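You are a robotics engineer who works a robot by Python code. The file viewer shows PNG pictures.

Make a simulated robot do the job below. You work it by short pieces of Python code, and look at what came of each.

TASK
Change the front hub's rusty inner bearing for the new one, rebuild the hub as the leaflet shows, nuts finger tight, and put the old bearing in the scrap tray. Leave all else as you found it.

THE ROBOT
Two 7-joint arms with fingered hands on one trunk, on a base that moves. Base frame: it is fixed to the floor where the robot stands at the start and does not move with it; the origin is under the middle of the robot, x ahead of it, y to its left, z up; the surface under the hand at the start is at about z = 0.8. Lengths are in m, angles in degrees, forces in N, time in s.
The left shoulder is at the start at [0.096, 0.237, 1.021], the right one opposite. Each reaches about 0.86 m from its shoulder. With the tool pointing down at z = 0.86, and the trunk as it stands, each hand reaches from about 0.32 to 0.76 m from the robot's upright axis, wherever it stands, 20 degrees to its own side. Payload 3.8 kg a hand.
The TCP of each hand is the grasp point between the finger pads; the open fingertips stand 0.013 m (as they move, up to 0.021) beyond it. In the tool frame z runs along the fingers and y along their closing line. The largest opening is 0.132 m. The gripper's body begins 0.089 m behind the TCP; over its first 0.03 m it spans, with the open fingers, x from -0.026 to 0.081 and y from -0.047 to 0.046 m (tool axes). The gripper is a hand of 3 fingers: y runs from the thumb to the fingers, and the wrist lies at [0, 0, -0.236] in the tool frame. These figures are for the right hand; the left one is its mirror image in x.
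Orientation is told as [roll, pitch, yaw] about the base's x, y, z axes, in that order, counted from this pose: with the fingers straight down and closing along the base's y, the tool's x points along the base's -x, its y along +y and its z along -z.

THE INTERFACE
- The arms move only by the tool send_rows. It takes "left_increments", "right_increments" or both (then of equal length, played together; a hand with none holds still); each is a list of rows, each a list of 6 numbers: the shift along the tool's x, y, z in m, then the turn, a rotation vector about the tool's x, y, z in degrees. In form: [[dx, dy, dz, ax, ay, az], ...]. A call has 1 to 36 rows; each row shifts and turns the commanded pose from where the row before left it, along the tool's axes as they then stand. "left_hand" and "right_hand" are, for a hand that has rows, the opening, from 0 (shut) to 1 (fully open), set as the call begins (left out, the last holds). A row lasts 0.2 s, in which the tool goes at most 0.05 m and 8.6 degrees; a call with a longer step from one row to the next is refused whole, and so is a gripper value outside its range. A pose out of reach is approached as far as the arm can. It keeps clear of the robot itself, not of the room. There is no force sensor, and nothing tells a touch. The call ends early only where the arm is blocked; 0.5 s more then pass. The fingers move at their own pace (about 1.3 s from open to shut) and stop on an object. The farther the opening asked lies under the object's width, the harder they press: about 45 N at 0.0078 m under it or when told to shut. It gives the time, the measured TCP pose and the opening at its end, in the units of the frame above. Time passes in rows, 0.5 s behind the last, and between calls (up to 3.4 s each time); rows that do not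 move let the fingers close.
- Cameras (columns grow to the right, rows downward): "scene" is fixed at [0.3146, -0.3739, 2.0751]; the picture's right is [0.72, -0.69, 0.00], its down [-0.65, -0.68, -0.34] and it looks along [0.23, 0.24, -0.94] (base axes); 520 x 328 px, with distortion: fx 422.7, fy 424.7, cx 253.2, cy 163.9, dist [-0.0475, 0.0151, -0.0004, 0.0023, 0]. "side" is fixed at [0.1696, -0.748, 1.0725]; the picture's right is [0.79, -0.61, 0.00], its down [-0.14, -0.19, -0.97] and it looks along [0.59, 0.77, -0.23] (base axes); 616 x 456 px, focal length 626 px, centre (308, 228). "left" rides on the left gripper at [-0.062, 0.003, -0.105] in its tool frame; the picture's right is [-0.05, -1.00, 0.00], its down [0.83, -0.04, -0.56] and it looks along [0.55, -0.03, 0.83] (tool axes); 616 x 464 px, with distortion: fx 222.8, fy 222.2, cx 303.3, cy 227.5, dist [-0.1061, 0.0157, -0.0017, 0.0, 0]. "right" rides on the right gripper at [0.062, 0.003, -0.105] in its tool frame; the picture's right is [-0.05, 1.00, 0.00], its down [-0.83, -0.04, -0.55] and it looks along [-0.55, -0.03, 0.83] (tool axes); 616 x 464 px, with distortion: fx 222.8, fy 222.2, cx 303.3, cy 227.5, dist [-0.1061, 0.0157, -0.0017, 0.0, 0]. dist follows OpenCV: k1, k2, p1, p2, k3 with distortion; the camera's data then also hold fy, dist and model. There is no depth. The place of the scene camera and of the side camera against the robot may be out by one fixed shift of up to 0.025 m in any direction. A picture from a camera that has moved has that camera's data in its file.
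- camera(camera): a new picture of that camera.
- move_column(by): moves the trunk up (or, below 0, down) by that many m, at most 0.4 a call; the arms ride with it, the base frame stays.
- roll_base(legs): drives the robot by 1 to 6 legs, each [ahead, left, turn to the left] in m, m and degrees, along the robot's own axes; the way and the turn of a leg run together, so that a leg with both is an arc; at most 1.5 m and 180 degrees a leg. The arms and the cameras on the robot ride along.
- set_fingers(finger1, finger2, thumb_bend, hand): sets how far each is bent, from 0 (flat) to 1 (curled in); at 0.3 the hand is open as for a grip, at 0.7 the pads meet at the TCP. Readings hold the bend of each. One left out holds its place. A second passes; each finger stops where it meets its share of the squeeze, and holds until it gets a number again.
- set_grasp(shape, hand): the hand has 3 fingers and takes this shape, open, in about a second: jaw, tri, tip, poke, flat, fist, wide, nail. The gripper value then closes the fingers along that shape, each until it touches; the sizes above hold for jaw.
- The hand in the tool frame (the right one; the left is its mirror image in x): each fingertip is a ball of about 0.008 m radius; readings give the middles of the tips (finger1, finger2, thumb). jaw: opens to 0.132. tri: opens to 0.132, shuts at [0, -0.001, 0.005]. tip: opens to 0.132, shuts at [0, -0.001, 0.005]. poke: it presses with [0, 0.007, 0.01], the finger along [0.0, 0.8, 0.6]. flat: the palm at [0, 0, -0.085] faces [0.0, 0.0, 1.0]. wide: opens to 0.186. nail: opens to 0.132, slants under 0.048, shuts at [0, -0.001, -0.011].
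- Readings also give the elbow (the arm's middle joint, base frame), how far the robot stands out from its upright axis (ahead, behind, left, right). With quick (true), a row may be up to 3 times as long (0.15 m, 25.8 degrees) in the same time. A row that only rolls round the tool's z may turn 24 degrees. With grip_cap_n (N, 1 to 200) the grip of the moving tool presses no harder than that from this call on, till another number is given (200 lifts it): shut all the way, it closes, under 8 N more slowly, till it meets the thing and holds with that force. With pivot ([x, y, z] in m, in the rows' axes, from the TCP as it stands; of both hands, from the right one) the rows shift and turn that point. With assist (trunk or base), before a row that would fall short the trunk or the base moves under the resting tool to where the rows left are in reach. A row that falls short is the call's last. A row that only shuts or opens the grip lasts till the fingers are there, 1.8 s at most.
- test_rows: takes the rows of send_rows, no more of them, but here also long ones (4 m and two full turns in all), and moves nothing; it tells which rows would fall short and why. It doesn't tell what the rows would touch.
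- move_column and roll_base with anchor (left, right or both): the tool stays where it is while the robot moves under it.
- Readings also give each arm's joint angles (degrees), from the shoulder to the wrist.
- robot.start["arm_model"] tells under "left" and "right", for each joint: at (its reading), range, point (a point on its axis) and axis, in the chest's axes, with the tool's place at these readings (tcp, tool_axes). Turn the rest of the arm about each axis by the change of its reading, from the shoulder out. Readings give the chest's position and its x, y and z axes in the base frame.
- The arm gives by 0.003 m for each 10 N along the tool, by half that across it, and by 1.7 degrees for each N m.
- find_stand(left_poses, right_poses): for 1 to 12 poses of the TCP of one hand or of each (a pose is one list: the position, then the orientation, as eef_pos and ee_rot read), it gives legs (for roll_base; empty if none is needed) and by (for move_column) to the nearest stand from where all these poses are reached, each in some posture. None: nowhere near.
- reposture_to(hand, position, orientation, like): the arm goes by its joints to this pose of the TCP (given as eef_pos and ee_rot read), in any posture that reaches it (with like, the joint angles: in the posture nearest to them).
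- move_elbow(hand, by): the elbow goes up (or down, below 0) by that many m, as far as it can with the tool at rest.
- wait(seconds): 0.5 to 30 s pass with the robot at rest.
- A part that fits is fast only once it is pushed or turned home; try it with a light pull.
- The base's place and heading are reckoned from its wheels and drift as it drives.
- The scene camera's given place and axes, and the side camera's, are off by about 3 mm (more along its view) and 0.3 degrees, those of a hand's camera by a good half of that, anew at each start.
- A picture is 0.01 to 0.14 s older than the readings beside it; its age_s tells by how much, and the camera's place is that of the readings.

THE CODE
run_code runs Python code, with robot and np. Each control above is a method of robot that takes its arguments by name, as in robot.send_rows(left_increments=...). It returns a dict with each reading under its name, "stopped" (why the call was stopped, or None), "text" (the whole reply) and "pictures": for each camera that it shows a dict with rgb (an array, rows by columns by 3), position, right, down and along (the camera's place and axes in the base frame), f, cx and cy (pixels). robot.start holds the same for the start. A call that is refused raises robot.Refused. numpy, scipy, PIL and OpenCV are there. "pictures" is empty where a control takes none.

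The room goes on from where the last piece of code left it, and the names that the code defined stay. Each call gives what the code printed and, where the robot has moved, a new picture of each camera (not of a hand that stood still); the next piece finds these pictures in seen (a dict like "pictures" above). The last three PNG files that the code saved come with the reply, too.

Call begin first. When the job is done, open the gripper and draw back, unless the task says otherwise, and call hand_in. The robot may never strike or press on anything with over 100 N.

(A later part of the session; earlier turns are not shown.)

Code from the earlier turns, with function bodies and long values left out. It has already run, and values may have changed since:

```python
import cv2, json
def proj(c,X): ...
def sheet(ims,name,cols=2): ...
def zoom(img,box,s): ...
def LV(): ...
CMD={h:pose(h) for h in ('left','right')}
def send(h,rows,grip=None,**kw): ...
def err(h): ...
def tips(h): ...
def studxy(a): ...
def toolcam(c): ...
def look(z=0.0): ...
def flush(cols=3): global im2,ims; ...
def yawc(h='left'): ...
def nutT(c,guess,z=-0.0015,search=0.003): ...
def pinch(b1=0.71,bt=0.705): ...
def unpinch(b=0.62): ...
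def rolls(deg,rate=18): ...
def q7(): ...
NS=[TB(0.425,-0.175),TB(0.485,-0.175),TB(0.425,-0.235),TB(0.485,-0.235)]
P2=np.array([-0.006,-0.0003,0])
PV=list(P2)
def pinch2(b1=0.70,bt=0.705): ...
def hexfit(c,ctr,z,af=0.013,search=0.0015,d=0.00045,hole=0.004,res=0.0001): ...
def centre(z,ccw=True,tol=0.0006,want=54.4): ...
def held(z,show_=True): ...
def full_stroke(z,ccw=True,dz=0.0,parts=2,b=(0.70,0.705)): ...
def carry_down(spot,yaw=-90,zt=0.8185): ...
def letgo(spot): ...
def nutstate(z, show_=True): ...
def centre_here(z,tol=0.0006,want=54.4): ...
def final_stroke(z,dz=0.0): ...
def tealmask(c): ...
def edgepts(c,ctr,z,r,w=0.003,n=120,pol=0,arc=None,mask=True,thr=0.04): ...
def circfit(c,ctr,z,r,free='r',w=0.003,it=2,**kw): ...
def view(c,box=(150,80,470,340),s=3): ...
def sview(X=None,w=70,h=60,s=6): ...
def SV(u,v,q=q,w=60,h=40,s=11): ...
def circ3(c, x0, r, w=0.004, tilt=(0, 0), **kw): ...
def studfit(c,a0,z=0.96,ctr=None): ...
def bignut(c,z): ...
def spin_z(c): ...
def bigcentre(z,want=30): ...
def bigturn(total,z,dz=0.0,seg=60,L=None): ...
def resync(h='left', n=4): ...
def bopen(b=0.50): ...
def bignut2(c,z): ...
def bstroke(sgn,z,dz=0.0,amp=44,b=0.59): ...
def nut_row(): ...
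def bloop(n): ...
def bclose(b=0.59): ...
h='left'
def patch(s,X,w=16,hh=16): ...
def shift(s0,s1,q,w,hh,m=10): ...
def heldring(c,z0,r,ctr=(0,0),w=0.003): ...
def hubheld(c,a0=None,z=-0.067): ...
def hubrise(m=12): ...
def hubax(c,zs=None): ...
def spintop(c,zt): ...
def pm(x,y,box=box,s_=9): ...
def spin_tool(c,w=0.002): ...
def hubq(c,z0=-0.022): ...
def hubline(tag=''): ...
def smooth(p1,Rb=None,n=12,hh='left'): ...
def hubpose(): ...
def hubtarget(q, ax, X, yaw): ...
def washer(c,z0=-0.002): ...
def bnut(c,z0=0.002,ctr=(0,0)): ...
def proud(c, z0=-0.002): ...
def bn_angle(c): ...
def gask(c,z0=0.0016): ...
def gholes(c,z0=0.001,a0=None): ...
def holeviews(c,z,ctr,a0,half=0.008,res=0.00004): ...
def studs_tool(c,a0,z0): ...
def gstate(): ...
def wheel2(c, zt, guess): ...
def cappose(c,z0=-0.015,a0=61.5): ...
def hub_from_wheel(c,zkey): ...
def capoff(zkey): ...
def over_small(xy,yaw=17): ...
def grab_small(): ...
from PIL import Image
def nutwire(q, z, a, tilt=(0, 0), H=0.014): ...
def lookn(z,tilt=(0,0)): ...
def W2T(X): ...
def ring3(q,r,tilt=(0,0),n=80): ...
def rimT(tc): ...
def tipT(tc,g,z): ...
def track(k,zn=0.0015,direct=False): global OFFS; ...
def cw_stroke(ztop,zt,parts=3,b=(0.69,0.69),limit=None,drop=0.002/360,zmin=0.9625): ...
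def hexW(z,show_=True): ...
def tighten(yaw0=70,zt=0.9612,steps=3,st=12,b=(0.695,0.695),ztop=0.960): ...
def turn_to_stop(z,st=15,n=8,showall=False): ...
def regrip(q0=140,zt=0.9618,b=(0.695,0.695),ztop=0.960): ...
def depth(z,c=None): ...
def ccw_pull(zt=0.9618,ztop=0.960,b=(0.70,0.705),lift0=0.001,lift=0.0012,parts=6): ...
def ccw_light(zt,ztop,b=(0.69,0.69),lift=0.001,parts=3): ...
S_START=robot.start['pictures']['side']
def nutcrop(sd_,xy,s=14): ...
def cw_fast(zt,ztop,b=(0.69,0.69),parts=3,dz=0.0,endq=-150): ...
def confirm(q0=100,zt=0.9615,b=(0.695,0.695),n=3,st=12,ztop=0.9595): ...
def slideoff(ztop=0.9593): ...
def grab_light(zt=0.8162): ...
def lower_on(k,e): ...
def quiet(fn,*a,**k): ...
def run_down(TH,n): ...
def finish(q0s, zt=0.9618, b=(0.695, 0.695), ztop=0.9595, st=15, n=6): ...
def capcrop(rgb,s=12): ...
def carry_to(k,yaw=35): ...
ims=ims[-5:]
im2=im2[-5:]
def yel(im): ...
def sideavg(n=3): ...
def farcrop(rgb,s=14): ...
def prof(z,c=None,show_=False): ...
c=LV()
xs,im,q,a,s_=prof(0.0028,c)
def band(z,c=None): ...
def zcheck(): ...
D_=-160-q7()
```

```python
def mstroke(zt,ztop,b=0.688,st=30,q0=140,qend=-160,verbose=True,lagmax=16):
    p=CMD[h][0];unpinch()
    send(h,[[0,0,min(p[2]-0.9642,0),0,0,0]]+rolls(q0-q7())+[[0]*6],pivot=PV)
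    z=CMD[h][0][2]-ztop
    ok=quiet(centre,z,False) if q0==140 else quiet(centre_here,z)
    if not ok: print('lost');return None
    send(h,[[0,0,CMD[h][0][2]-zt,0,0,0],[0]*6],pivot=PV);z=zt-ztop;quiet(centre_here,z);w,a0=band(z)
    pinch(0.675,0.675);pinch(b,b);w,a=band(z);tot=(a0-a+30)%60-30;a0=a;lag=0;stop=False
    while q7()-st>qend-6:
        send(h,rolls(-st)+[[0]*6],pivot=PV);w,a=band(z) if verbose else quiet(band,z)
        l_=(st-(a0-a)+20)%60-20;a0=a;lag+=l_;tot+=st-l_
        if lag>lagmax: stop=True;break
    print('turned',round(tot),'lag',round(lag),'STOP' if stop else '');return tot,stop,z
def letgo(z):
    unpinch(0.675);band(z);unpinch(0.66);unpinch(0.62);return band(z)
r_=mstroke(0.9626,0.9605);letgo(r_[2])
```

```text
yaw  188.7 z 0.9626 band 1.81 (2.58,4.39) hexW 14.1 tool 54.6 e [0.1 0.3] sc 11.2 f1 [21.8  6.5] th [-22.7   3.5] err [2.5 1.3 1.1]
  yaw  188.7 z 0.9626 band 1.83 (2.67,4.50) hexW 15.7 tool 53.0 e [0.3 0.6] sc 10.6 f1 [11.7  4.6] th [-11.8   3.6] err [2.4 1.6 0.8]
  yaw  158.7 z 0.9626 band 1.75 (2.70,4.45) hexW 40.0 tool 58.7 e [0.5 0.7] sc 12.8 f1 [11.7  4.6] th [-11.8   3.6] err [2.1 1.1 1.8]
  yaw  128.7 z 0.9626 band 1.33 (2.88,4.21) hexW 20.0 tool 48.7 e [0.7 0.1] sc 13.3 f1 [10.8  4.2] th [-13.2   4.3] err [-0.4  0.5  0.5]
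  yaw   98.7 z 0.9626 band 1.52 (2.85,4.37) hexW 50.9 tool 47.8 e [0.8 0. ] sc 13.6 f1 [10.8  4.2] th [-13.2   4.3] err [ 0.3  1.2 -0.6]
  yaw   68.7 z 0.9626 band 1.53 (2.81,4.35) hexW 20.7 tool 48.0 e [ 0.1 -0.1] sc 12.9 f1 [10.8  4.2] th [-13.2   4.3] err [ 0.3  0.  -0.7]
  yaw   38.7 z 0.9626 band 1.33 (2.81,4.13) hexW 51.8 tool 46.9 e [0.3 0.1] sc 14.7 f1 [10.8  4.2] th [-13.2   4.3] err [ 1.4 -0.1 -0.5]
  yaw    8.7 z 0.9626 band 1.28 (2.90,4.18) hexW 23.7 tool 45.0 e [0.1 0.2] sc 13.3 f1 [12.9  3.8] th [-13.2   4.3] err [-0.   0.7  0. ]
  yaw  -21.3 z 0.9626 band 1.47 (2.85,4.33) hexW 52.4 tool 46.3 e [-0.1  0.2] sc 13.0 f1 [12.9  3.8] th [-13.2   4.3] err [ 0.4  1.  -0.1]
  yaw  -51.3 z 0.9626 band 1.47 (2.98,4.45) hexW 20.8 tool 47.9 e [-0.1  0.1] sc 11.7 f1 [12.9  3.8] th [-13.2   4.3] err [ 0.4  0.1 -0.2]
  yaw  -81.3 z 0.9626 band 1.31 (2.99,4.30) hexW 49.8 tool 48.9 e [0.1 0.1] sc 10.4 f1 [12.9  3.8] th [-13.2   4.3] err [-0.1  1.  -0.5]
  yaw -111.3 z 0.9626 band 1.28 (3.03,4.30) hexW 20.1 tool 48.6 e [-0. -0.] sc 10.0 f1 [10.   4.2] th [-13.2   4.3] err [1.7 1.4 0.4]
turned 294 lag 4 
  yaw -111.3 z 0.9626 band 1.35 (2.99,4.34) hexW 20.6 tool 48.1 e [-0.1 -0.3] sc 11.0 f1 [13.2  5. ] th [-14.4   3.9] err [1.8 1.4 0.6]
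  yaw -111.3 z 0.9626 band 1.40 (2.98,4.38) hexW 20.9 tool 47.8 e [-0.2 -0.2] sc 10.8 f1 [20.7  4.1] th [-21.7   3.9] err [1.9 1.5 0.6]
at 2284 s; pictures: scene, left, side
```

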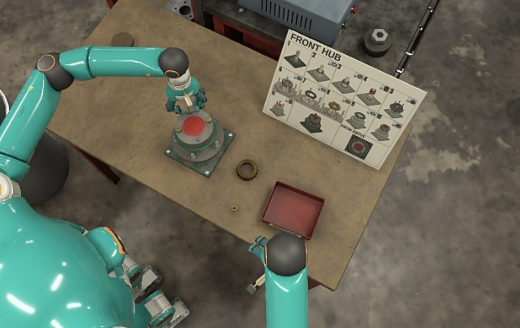

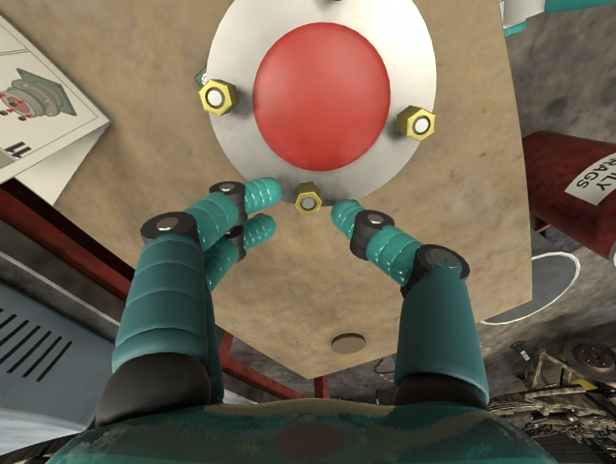

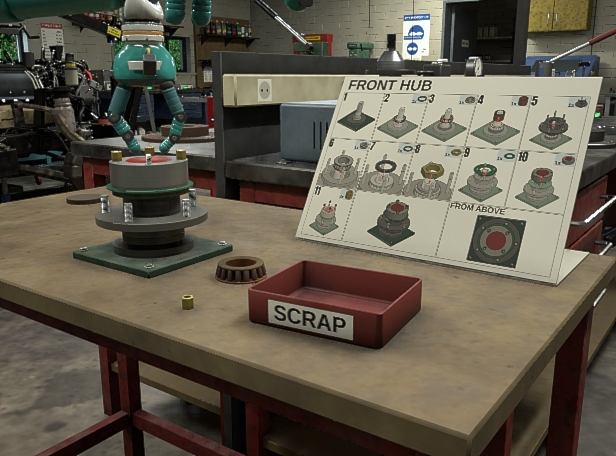

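```python
r_=mstroke(0.9622,0.9597,st=15,lagmax=18)
```

```text
yaw  195.6 z 0.9622 band 1.42 (3.00,4.42) hexW 20.9 tool 54.7 e [-0.  -0.8] sc 10.2 f1 [20.7  4.1] th [-21.7   3.9] err [ 0.3 -0.4  0.8]
  yaw  195.6 z 0.9622 band 1.41 (3.04,4.44) hexW 22.8 tool 52.8 e [-0.   0.1] sc 9.8 f1 [12.   4.3] th [-11.7   3.4] err [ 0.9  1.9 -0.2]
  yaw  180.6 z 0.9622 band 1.27 (3.09,4.36) hexW 7.3 tool 53.3 e [-0.5 -0.5] sc 11.0 f1 [10.9  4.5] th [-13.   3.] err [0.6 0.1 0.9]
  yaw  165.6 z 0.9622 band 1.26 (3.01,4.27) hexW 53.1 tool 52.5 e [-0.4 -0.1] sc 12.2 f1 [10.9  4.5] th [-13.   3.] err [0.6 1.4 0.7]
  yaw  150.6 z 0.9622 band 1.15 (3.07,4.23) hexW 38.6 tool 52.0 e [-0.4 -0. ] sc 14.0 f1 [11.5  5.8] th [-13.    4.3] err [0.  0.5 0.6]
  yaw  135.6 z 0.9622 band 1.09 (3.06,4.16) hexW 32.3 tool 43.3 e [-0.5 -0.7] sc 12.9 f1 [9.9 5.2] th [-12.5   1.1] err [ 0.2  0.1 -0.7]
  yaw  120.6 z 0.9622 band 1.16 (3.05,4.22) hexW 12.3 tool 48.3 e [-1.6  1.7] sc 14.0 f1 [12.5  4.1] th [-10.2   5.7] err [1.6 1.1 2.9]
  yaw  105.6 z 0.9622 band 1.16 (2.98,4.14) hexW 56.9 tool 48.7 e [-2.   1.5] sc 13.6 f1 [12.5  4.1] th [-10.6   6.9] err [2.1 0.4 0.8]
  yaw   90.6 z 0.9622 band 1.12 (3.00,4.13) hexW 42.0 tool 48.6 e [-2.   1.5] sc 11.9 f1 [12.5  4.1] th [-10.6   6.9] err [ 0.6 -0.6  2.1]
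  yaw   75.6 z 0.9622 band 1.18 (3.01,4.19) hexW 29.5 tool 46.1 e [-1.8  1.7] sc 11.4 f1 [12.5  4.1] th [-10.6   6.9] err [ 0.2 -0.1  1.3]
  yaw   60.6 z 0.9622 band 1.09 (3.07,4.16) hexW 24.2 tool 36.4 e [-1.9  2.1] sc 13.7 f1 [13.9  4.5] th [-10.6   6.9] err [ 0.  -1.2  1.4]
  yaw   45.6 z 0.9622 band 1.17 (3.04,4.20) hexW 26.1 tool 19.5 e [0.3 0.8] sc 14.3 f1 [11.2  5.9] th [-14.1   3.9] err [1.1 1.8 0.5]
turned 115 lag 33 STOP
at 2300 s; pictures: scene, left, side
```

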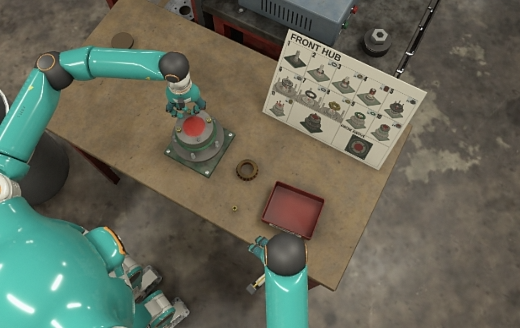

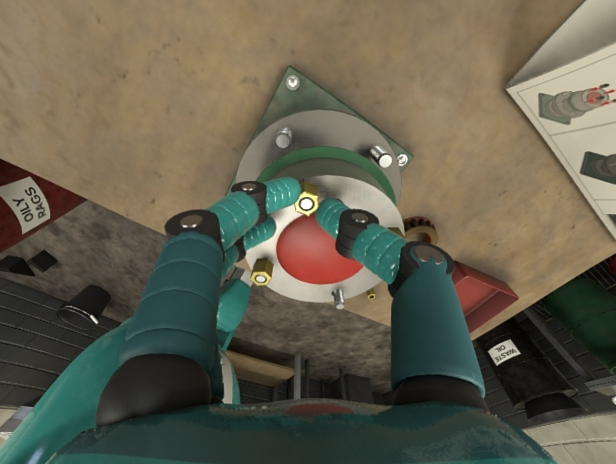

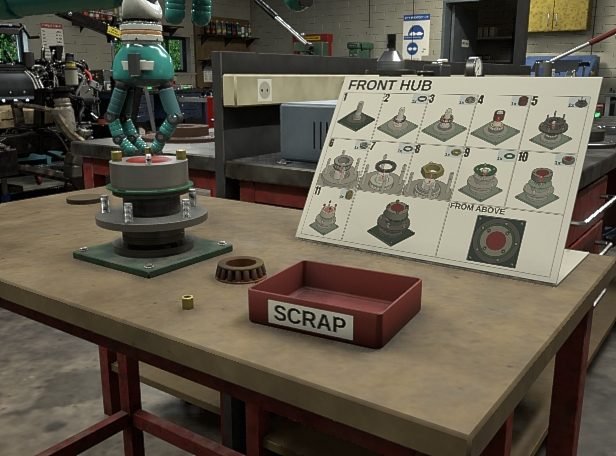

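```python
letgo(r_[2])
r_=mstroke(0.9620,0.9594,st=8,q0=-112,lagmax=18,b=0.69)
```

```text
yaw   45.6 z 0.9622 band 1.04 (3.09,4.12) hexW 27.3 tool 18.3 e [0.1 0.7] sc 15.0 f1 [13.2  7. ] th [-15.8   3.6] err [0.9 1.8 0.6]
  yaw   45.6 z 0.9622 band 0.95 (3.16,4.11) hexW 28.1 tool 17.5 e [-0.1  1.2] sc 14.4 f1 [20.5  5.1] th [-22.2   3.6] err [-0.2  0.6  0.6]
  yaw  -99.4 z 0.9620 band 1.23 (3.08,4.32) hexW 26.5 tool 54.1 e [ 0.2 -0. ] sc 10.9 f1 [20.5  5.1] th [-22.2   3.6] err [-0.   2.1  0.9]
  yaw  -99.4 z 0.9620 band 1.19 (3.06,4.25) hexW 27.2 tool 53.4 e [0.5 0.5] sc 8.8 f1 [11.   5.8] th [-12.    4.2] err [-0.4  2.1  0.5]
  yaw -107.4 z 0.9620 band 1.25 (3.13,4.37) hexW 19.4 tool 53.2 e [0.6 0.4] sc 8.7 f1 [11.   5.8] th [-12.    4.2] err [-0.2  0.5  1.4]
  yaw -115.4 z 0.9620 band 1.15 (3.13,4.27) hexW 15.0 tool 49.6 e [0.6 0.3] sc 8.4 f1 [11.   5.8] th [-12.    4.2] err [0.7 2.2 0.7]
  yaw -123.4 z 0.9620 band 1.25 (3.05,4.30) hexW 8.7 tool 47.9 e [0.4 0.3] sc 8.1 f1 [11.   5.8] th [-12.    4.2] err [-0.8  1.5  1.1]
turned 18 lag 5
at 2313 s; pictures: scene, left, side
```

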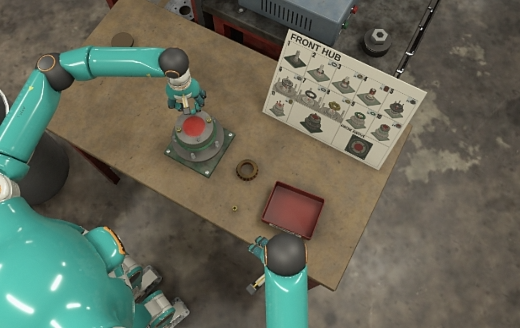

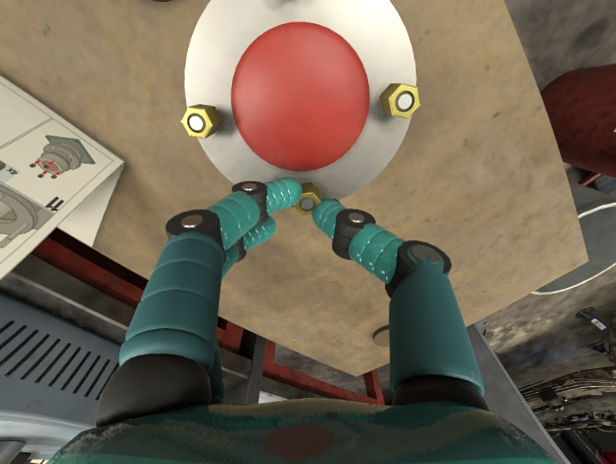

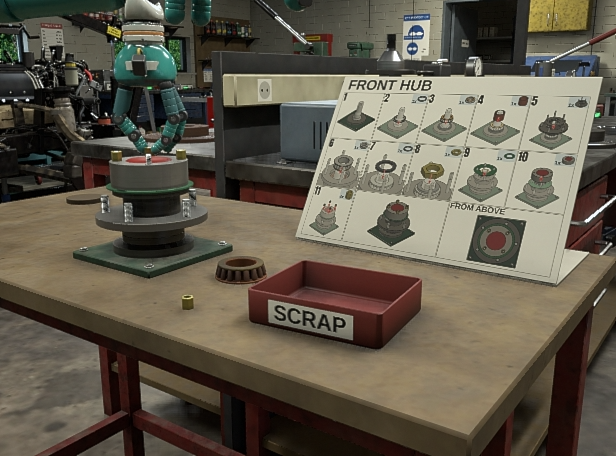

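```python
letgo(r_[2])
r_=mstroke(0.9620,0.9594,st=8,q0=-85,lagmax=18,b=0.69)
```

```text
yaw -123.4 z 0.9620 band 1.26 (3.09,4.35) hexW 9.2 tool 47.4 e [-0.1 -0.4] sc 10.0 f1 [12.7  6.4] th [-15.2   4.6] err [0.6 1.6 0.4]
  yaw -123.4 z 0.9620 band 1.21 (3.10,4.31) hexW 8.9 tool 47.7 e [-0.1 -0.3] sc 9.5 f1 [21.6  6.8] th [-22.1   4.4] err [0.6 1.7 0.4]
  yaw  -57.3 z 0.9620 band 1.22 (3.24,4.46) hexW 8.9 tool 53.8 e [-0.3  0.5] sc 11.2 f1 [21.6  6.8] th [-22.5   4.7] err [-0.2  1.9  0.5]
  yaw  -57.3 z 0.9620 band 1.23 (3.23,4.46) hexW 12.0 tool 50.7 e [0.1 0.4] sc 9.9 f1 [11.3  6. ] th [-11.8   3.7] err [-0.2  1.8  0. ]
  yaw  -65.3 z 0.9620 band 1.18 (3.27,4.45) hexW 7.4 tool 47.3 e [0.5 0.4] sc 10.0 f1 [11.3  6. ] th [-12.2   4.3] err [1.3 1.3 0.5]
  yaw  -73.3 z 0.9620 band 1.16 (3.20,4.36) hexW 1.9 tool 44.8 e [0.3 0.4] sc 9.3 f1 [11.3  6. ] th [-12.2   4.3] err [0.7 1.6 0.2]
  yaw  -81.3 z 0.9620 band 1.14 (3.20,4.34) hexW 57.2 tool 41.5 e [0.5 0.4] sc 9.4 f1 [11.3  6. ] th [-12.2   4.3] err [ 1.2  0.7 -0.5]
  yaw  -89.3 z 0.9620 band 1.17 (3.17,4.33) hexW 56.6 tool 34.1 e [-0.3  1.1] sc 10.7 f1 [13.5  6.3] th [-12.    4.7] err [1.  1.9 0.4]
  yaw  -97.3 z 0.9620 band 1.28 (3.14,4.42) hexW 58.4 tool 24.3 e [0.1 0.8] sc 10.0 f1 [12.7  6.9] th [-12.    4.7] err [0.1 1.7 0. ]
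turned 10 lag 26 STOP
at 2326 s; pictures: scene, left, side
```

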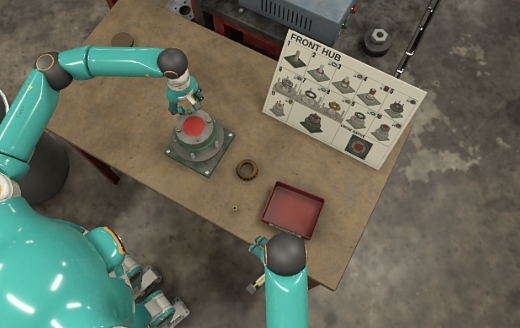

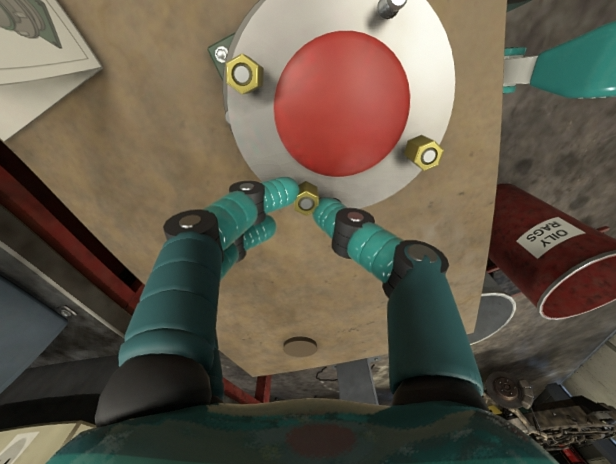

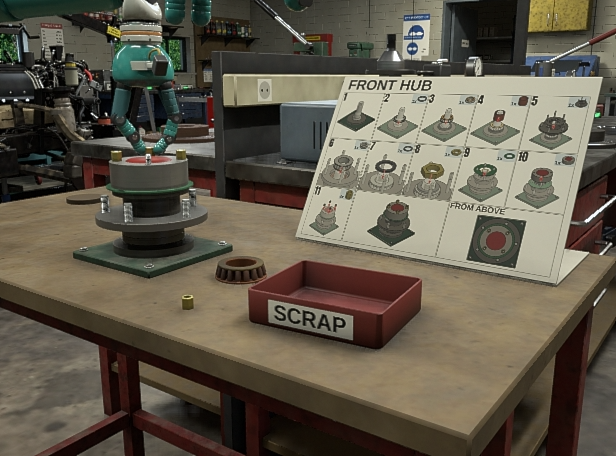

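```python
letgo(r_[2])
r_=mstroke(0.9616,0.9594,st=7,q0=-100,lagmax=16,b=0.695);letgo(r_[2])
r_=mstroke(0.9616,0.9594,st=7,q0=-110,lagmax=16,b=0.70)
```

```text
yaw  -97.3 z 0.9620 band 1.24 (3.18,4.42) hexW 57.8 tool 24.9 e [0.1 0.6] sc 10.6 f1 [14.1  6.4] th [-15.2   4.2] err [0.3 1.7 0.1]
  yaw  -97.3 z 0.9620 band 1.27 (3.17,4.44) hexW 57.5 tool 25.2 e [0.  0.8] sc 10.2 f1 [21.4  4.3] th [-22.5   5.2] err [0.2 1.9 0. ]
  yaw  -68.8 z 0.9616 band 1.29 (3.17,4.46) hexW 57.6 tool 53.6 e [0.5 0.3] sc 10.3 f1 [21.4  4.3] th [-22.5   5.2] err [0.7 0.5 0.9]
  yaw  -68.8 z 0.9616 band 1.15 (3.18,4.33) hexW 59.0 tool 52.2 e [0.2 0.6] sc 9.6 f1 [10.8  6.6] th [-11.4   3.8] err [0.3 0.6 0.8]
  yaw  -75.8 z 0.9616 band 1.26 (3.20,4.46) hexW 56.1 tool 48.1 e [0.4 0.3] sc 9.4 f1 [10.8  6.6] th [-11.7   4.3] err [-0.9 -0.1 -0.2]
  yaw  -82.8 z 0.9616 band 1.28 (3.16,4.44) hexW 53.3 tool 43.9 e [-0.1  0.4] sc 10.2 f1 [11.   6.1] th [-13.3   4.6] err [0.3 1.8 0.9]
  yaw  -89.8 z 0.9616 band 1.26 (3.17,4.43) hexW 54.0 tool 36.2 e [1.  0.3] sc 9.9 f1 [11.6  6. ] th [-13.    3.8] err [ 0.9 -0.2  0.5]
  yaw  -96.8 z 0.9616 band 1.34 (3.14,4.48) hexW 54.5 tool 28.7 e [1.1 1.3] sc 9.8 f1 [12.5  4.6] th [-11.5   5.4] err [-0.2  0.1  0.2]
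turned 3 lag 24 STOP
  yaw  -96.8 z 0.9616 band 1.30 (3.17,4.47) hexW 55.0 tool 28.2 e [1.1 0.1] sc 10.5 f1 [13.2  5.9] th [-14.9   5.2] err [1.  0.2 0.1]
  yaw  -96.8 z 0.9616 band 1.19 (3.14,4.33) hexW 58.0 tool 25.2 e [0.9 0.4] sc 10.0 f1 [20.9  5.5] th [-22.5   3.4] err [ 0.7 -0.2  0.1]
  yaw  -68.3 z 0.9616 band 1.14 (3.22,4.36) hexW 59.3 tool 52.4 e [0.3 0.1] sc 10.0 f1 [20.9  5.5] th [-22.5   3.4] err [ 0.2  0.3 -0.1]
  yaw  -68.3 z 0.9616 band 1.57 (3.07,4.64) hexW 56.7 tool 55.0 e [-0.1  2.6] sc 7.7 f1 [10.   6.4] th [-5.9  3.2] err [ 0.  -0.4  1. ]
  yaw  -75.3 z 0.9616 band 1.52 (2.95,4.47) hexW 58.8 tool 45.9 e [-0.4  2.6] sc 7.7 f1 [10.   6.4] th [-5.6  1.8] err [-0.9  0.9  0.1]
  yaw  -82.3 z 0.9616 band 2.81 (2.13,4.94) hexW 53.7 tool 44.0 e [-3.   1.8] sc 7.5 f1 [10.   6.4] th [-3.5  0.7] err [0.2 4.7 1.3]
  yaw  -89.3 z 0.9616 band 2.35 (2.52,4.87) hexW 55.0 tool 35.7 e [-2.8  2. ] sc 7.7 f1 [10.   6.4] th [-3.8  1.9] err [-0.1  2.4 -0.7]
turned 4 lag 19 STOP
at 2348 s; pictures: scene, left, side
```

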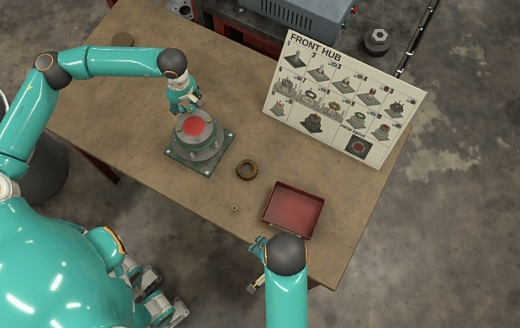

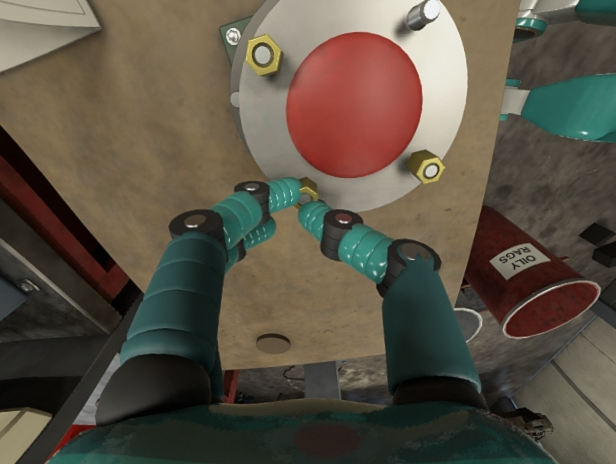

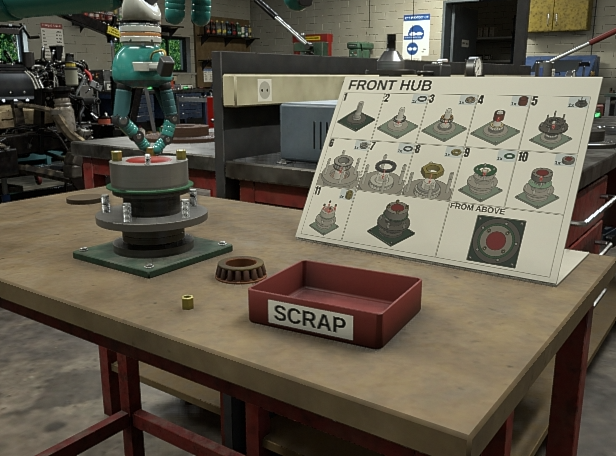

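```python
for k in range(4):
    send(h,[[0,0,-0.0025,0,0,0],[0]*6]);band(CMD[h][0][2]-0.9594)
unpinch();send(h,[[0,0,CMD[h][0][2]-0.9645,0,0,0],[0]*6]);band(0.005);quiet(centre_here,0.005);band(0.005);look()
crops=[farcrop(S_START['rgb']),farcrop(sideavg())];sheet(crops,'c.png',4);ims=ims[-1:];im2=im2[-1:];flush(1)
```

```text
yaw  -89.3 z 0.9641 band 2.89 (2.24,5.13) hexW 58.0 tool 32.7 e [-1.8  1.5] sc 7.7 f1 [10.   6.4] th [-3.8  1.9] err [ 0.1  2.3 -2.7]
  yaw  -89.3 z 0.9666 band 2.98 (2.12,5.10) hexW 1.8 tool 28.9 e [-1.4  1.5] sc 7.3 f1 [10.   6.4] th [-3.8  1.9] err [ 1.2  4.5 -3.7]
  yaw  -89.3 z 0.9691 band 3.37 (1.19,4.55) hexW 52.5 tool 38.2 e [-1.1  1.9] sc 7.0 f1 [8.3 7.1] th [-5.8  3.6] err [-0.   0.5  2.3]
  yaw  -89.3 z 0.9716 band 1.27 (2.90,4.16) hexW 54.5 tool 36.2 e [0.2 0.1] sc 7.5 f1 [7.3 6.4] th [-9.4  5. ] err [1.9 1.4 0.6]
  yaw  -89.3 z 0.9645 band 1.17 (3.16,4.33) hexW 55.8 tool 34.9 e [0.5 2.2] sc 10.6 f1 [20.9  6. ] th [-21.8   3.7] err [-0.6  1.5  1.3]
  yaw  -69.6 z 0.9645 band 1.24 (3.17,4.41) hexW 57.2 tool 53.2 e [ 0.2 -0.5] sc 10.4 f1 [20.9  6. ] th [-21.8   3.7] err [-0.3  1.5  1.3]
-69.6 (array([-0.3,  1.5,  1.3]), array([0.1, 0.1, 0.4])) [[-0.0118, 0.0209, 0.006], [0.0115, 0.0248, 0.0049], [0.0003, -0.0218, 0.0037]] 0.0299
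at 2353 s; pictures: scene, left, side, c.png, a.png, b.png
```

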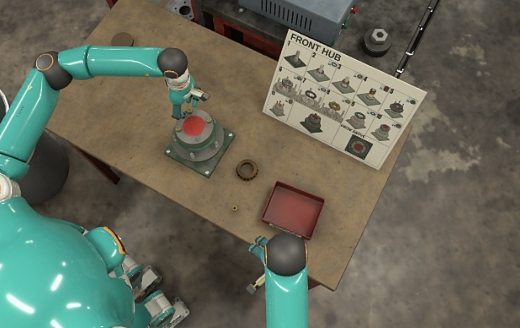

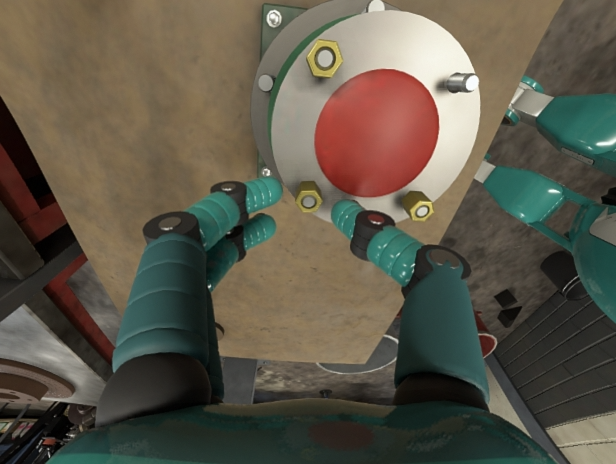

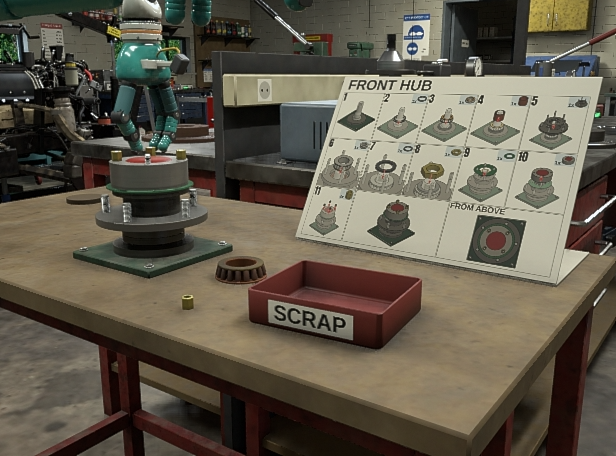

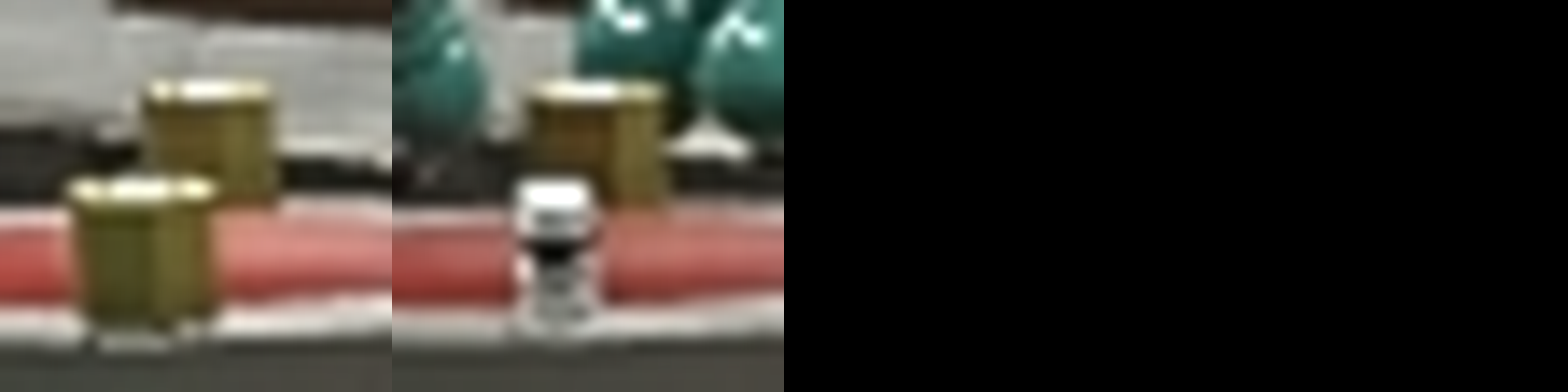

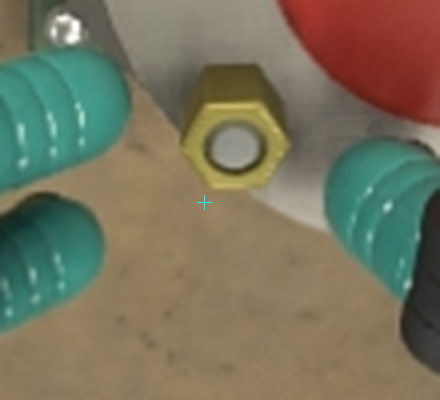

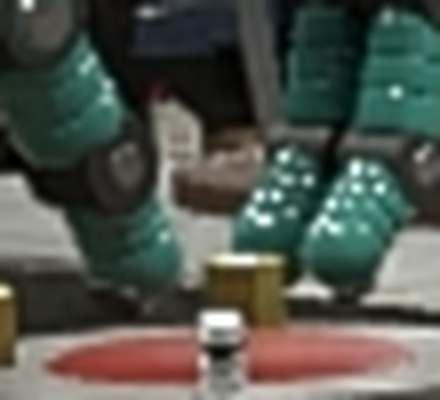

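```python
ims=[];im2=[]
if over_small(NS[2],yaw=25): grab_light()
flush(3)
```

```text
resync [1.2 0.2 1.3] [-0.11  0.17  0.  ] [0.7 0.4 0.4]
seen [-6.5 -3.4] 46.8 18.0 8
  centre [ 1.1 -0.8] 54.9 18.4 0
down [-0.7  0.8] 55.0 18.4
[-0.7  0.8] 55.0 18.4 [-0.2 -1.3  0.7] [[-0.0118, 0.018, 0.0052], [0.0, -0.0198, 0.0033]] [0.64, 0.6, 0.63]
[-0.6  0.6] 58.9 17.0 [-0.3 -1.3  0.7] [[-0.0119, 0.0116, 0.0063], [0.0001, -0.0117, 0.0037]] [0.67, 0.6, 0.68]
[-0.6  0.6] 58.6 16.1 [-1.1 -0.8 -1.1] [[-0.0119, 0.0116, 0.0063], [0.0001, -0.0117, 0.0037]] [0.67, 0.6, 0.68]
at 2373 s; pictures: scene, left, side, a.png, b.png
```

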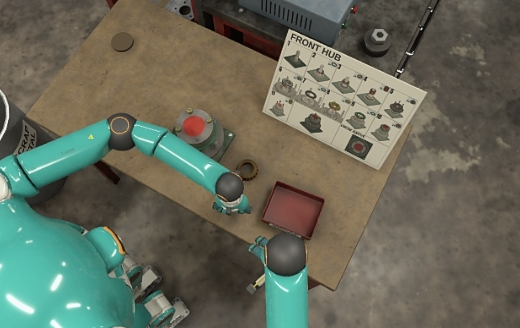

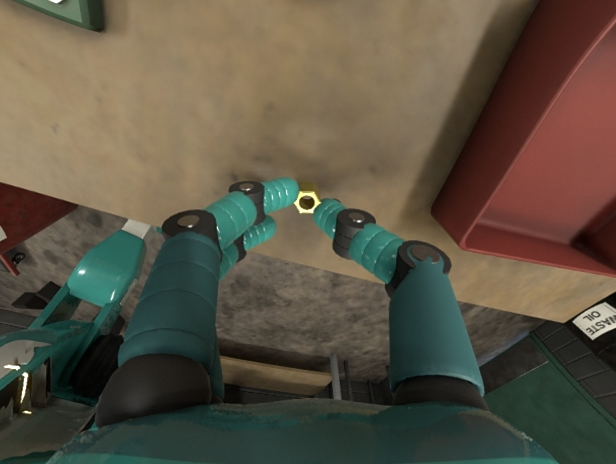

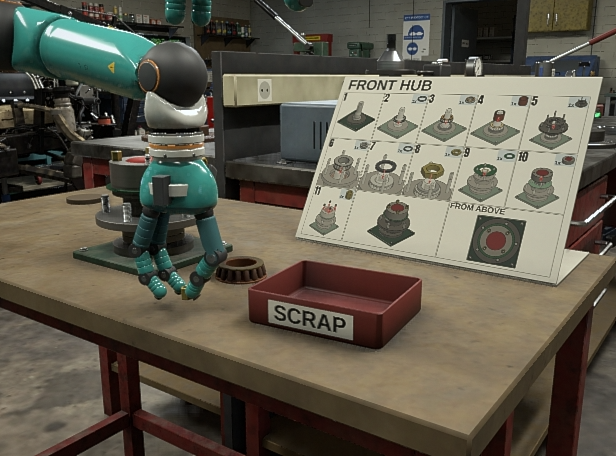

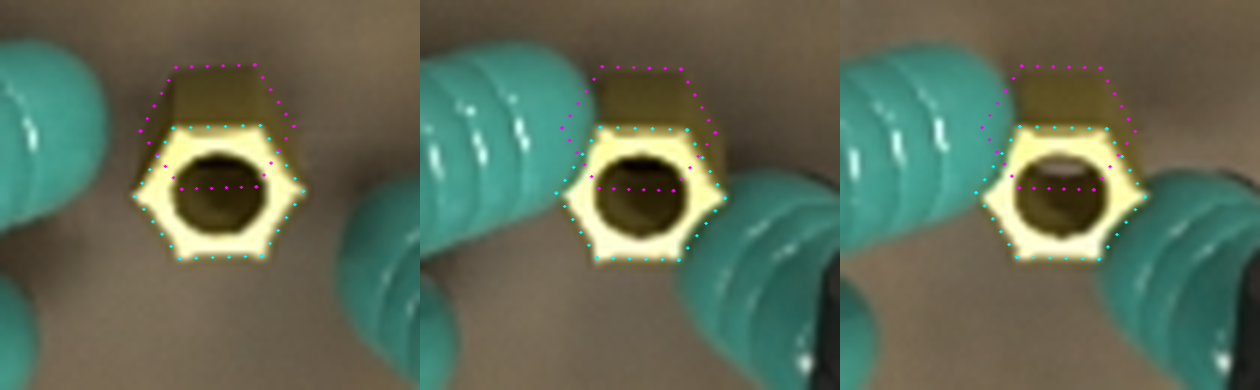

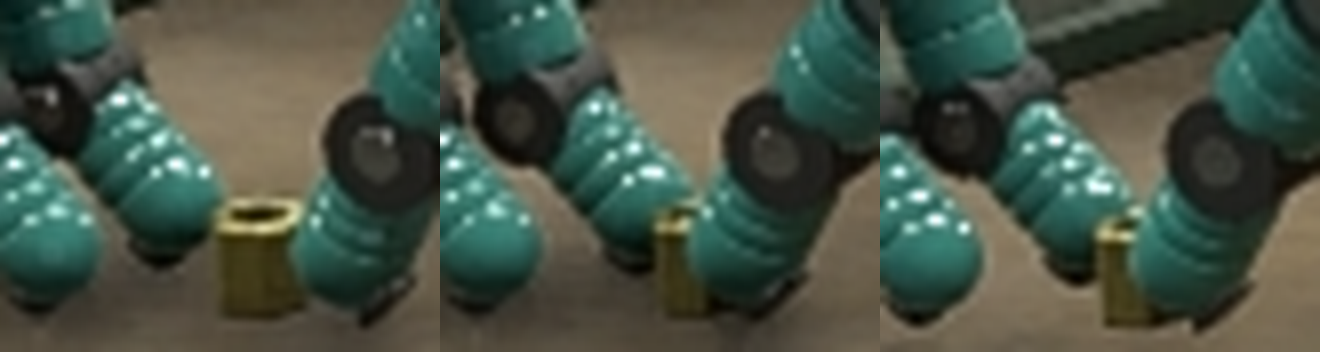

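```python
SA=-24.5;S4=studxy(SA);ZN=0.003
e=carry_to(3,40);flush(4)
```

```text
[-0.0065  0.0003] 58.3 15.7
  tip [-5.8 -0.2] [-6.  -0.2] offs [ 41.4 -19. ] 45.5
z 1.01 nut [-6.6  0.3] 57.9 15.5 rim [-47.2  18.8  65.7] [-0.3 -0.2] 126 e [ 0.8 -0.4] gap 34.7 [-1.6  1.1  0.2]
  tip [-6.5 -0. ] [-6.9  0.1] offs [ 41.5 -19.1] 45.7
z 1.004 nut [-6.6  0.3] 57.9 15.5 rim [-48.   19.1  59.2] [-0.5  0.1] 107 e [ 0.1 -0.3] gap 28.2 [-1.   1.3  0.2]
z 0.989 nut [-6.6  0.3] 58.1 15.6 rim [-48.2  19.1  44.2] [-0.6 -0.7] 96 e [-0.1 -0.3] gap 13.2 [-1.6  0.9  0.8]
z 0.9795 nut [-6.6  0.3] 57.9 15.6 rim [-48.6  20.1  33.8] [-0.4 -0.9] 96 e [-0.5  0.7] gap 2.8 [-0.9  0.   0.2]
at 2381 s; pictures: scene, left, side, a.png, b.png
```

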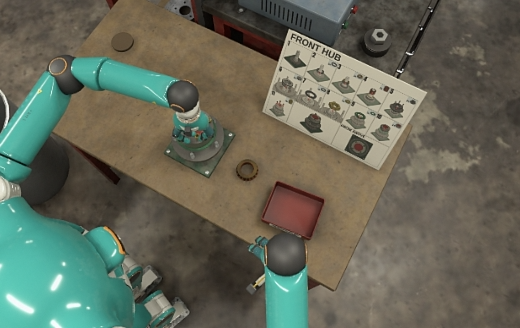

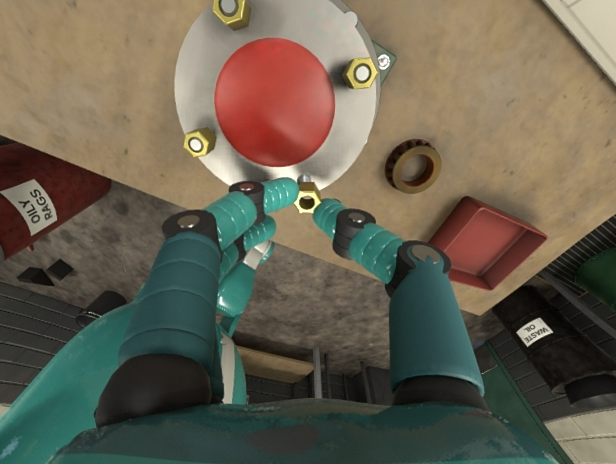

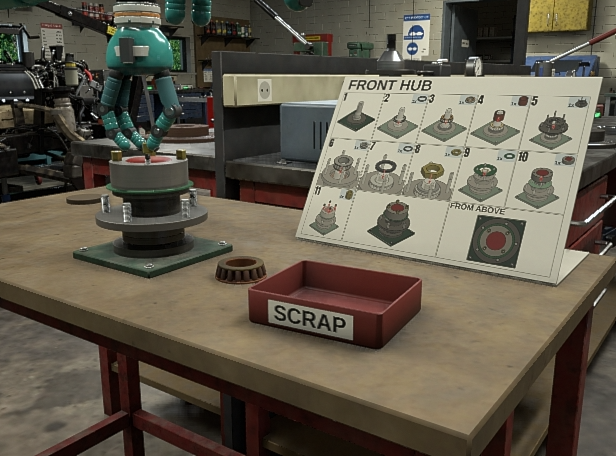

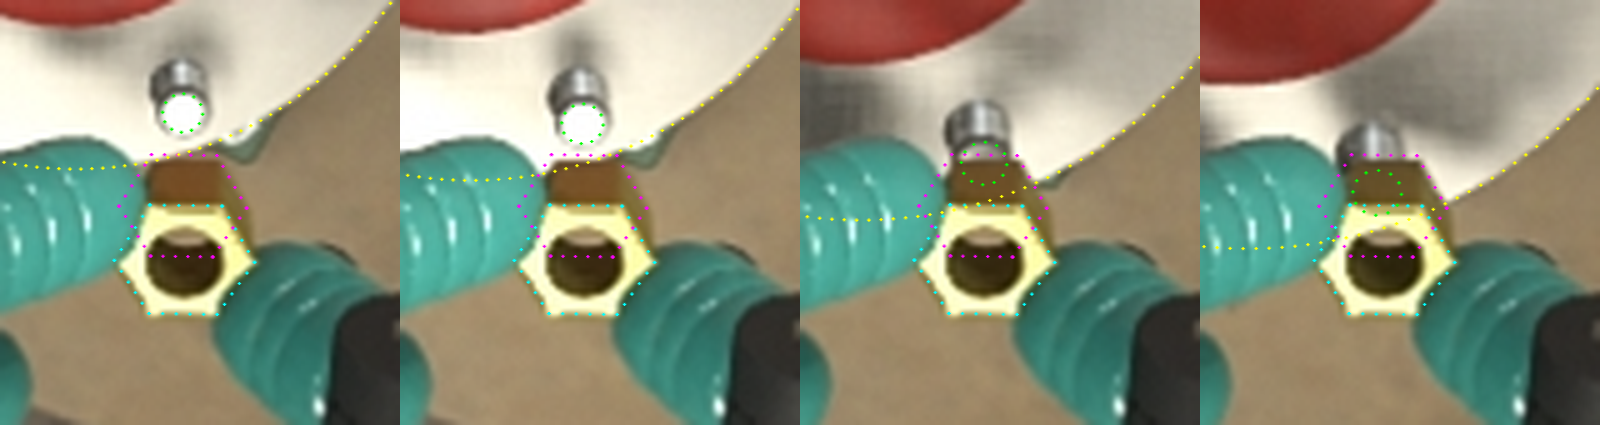

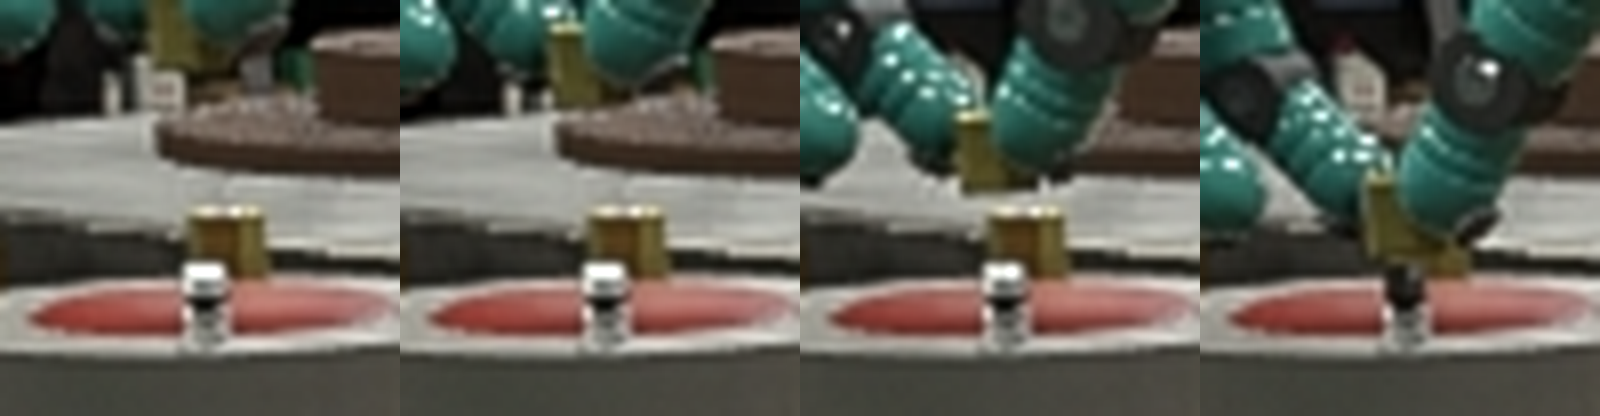

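```python
ok=lower_on(3,np.array([-0.0018,0.0016]));flush(4);print(ok)
```

```text
z 0.9745 nut [-6.6  0.3] 58.0 16.4 rim [-47.6  18.7  28.7] [ 0.2 -1.6] 93 e [ 0.5 -0.7] gap -2.3 [-0.7  0.7 -0.2]
z 0.9705 nut [-6.6  0.3] 57.9 14.7 rim [-47.8  18.6  24.5] [ 0.2 -2. ] 85 e [ 0.4 -0.9] gap -6.5 [-0.8  1.7  0.2]
z 0.9669 nut [-6.3  0.2] 54.8 14.1 rim [-47.4  18.4  21.2] [ 0.5 -2.2] 84 e [ 0.4 -0.9] gap -9.8 [-0.8  0.3  1.1]
True
at 2384 s; pictures: scene, left, side, a.png, b.png
```

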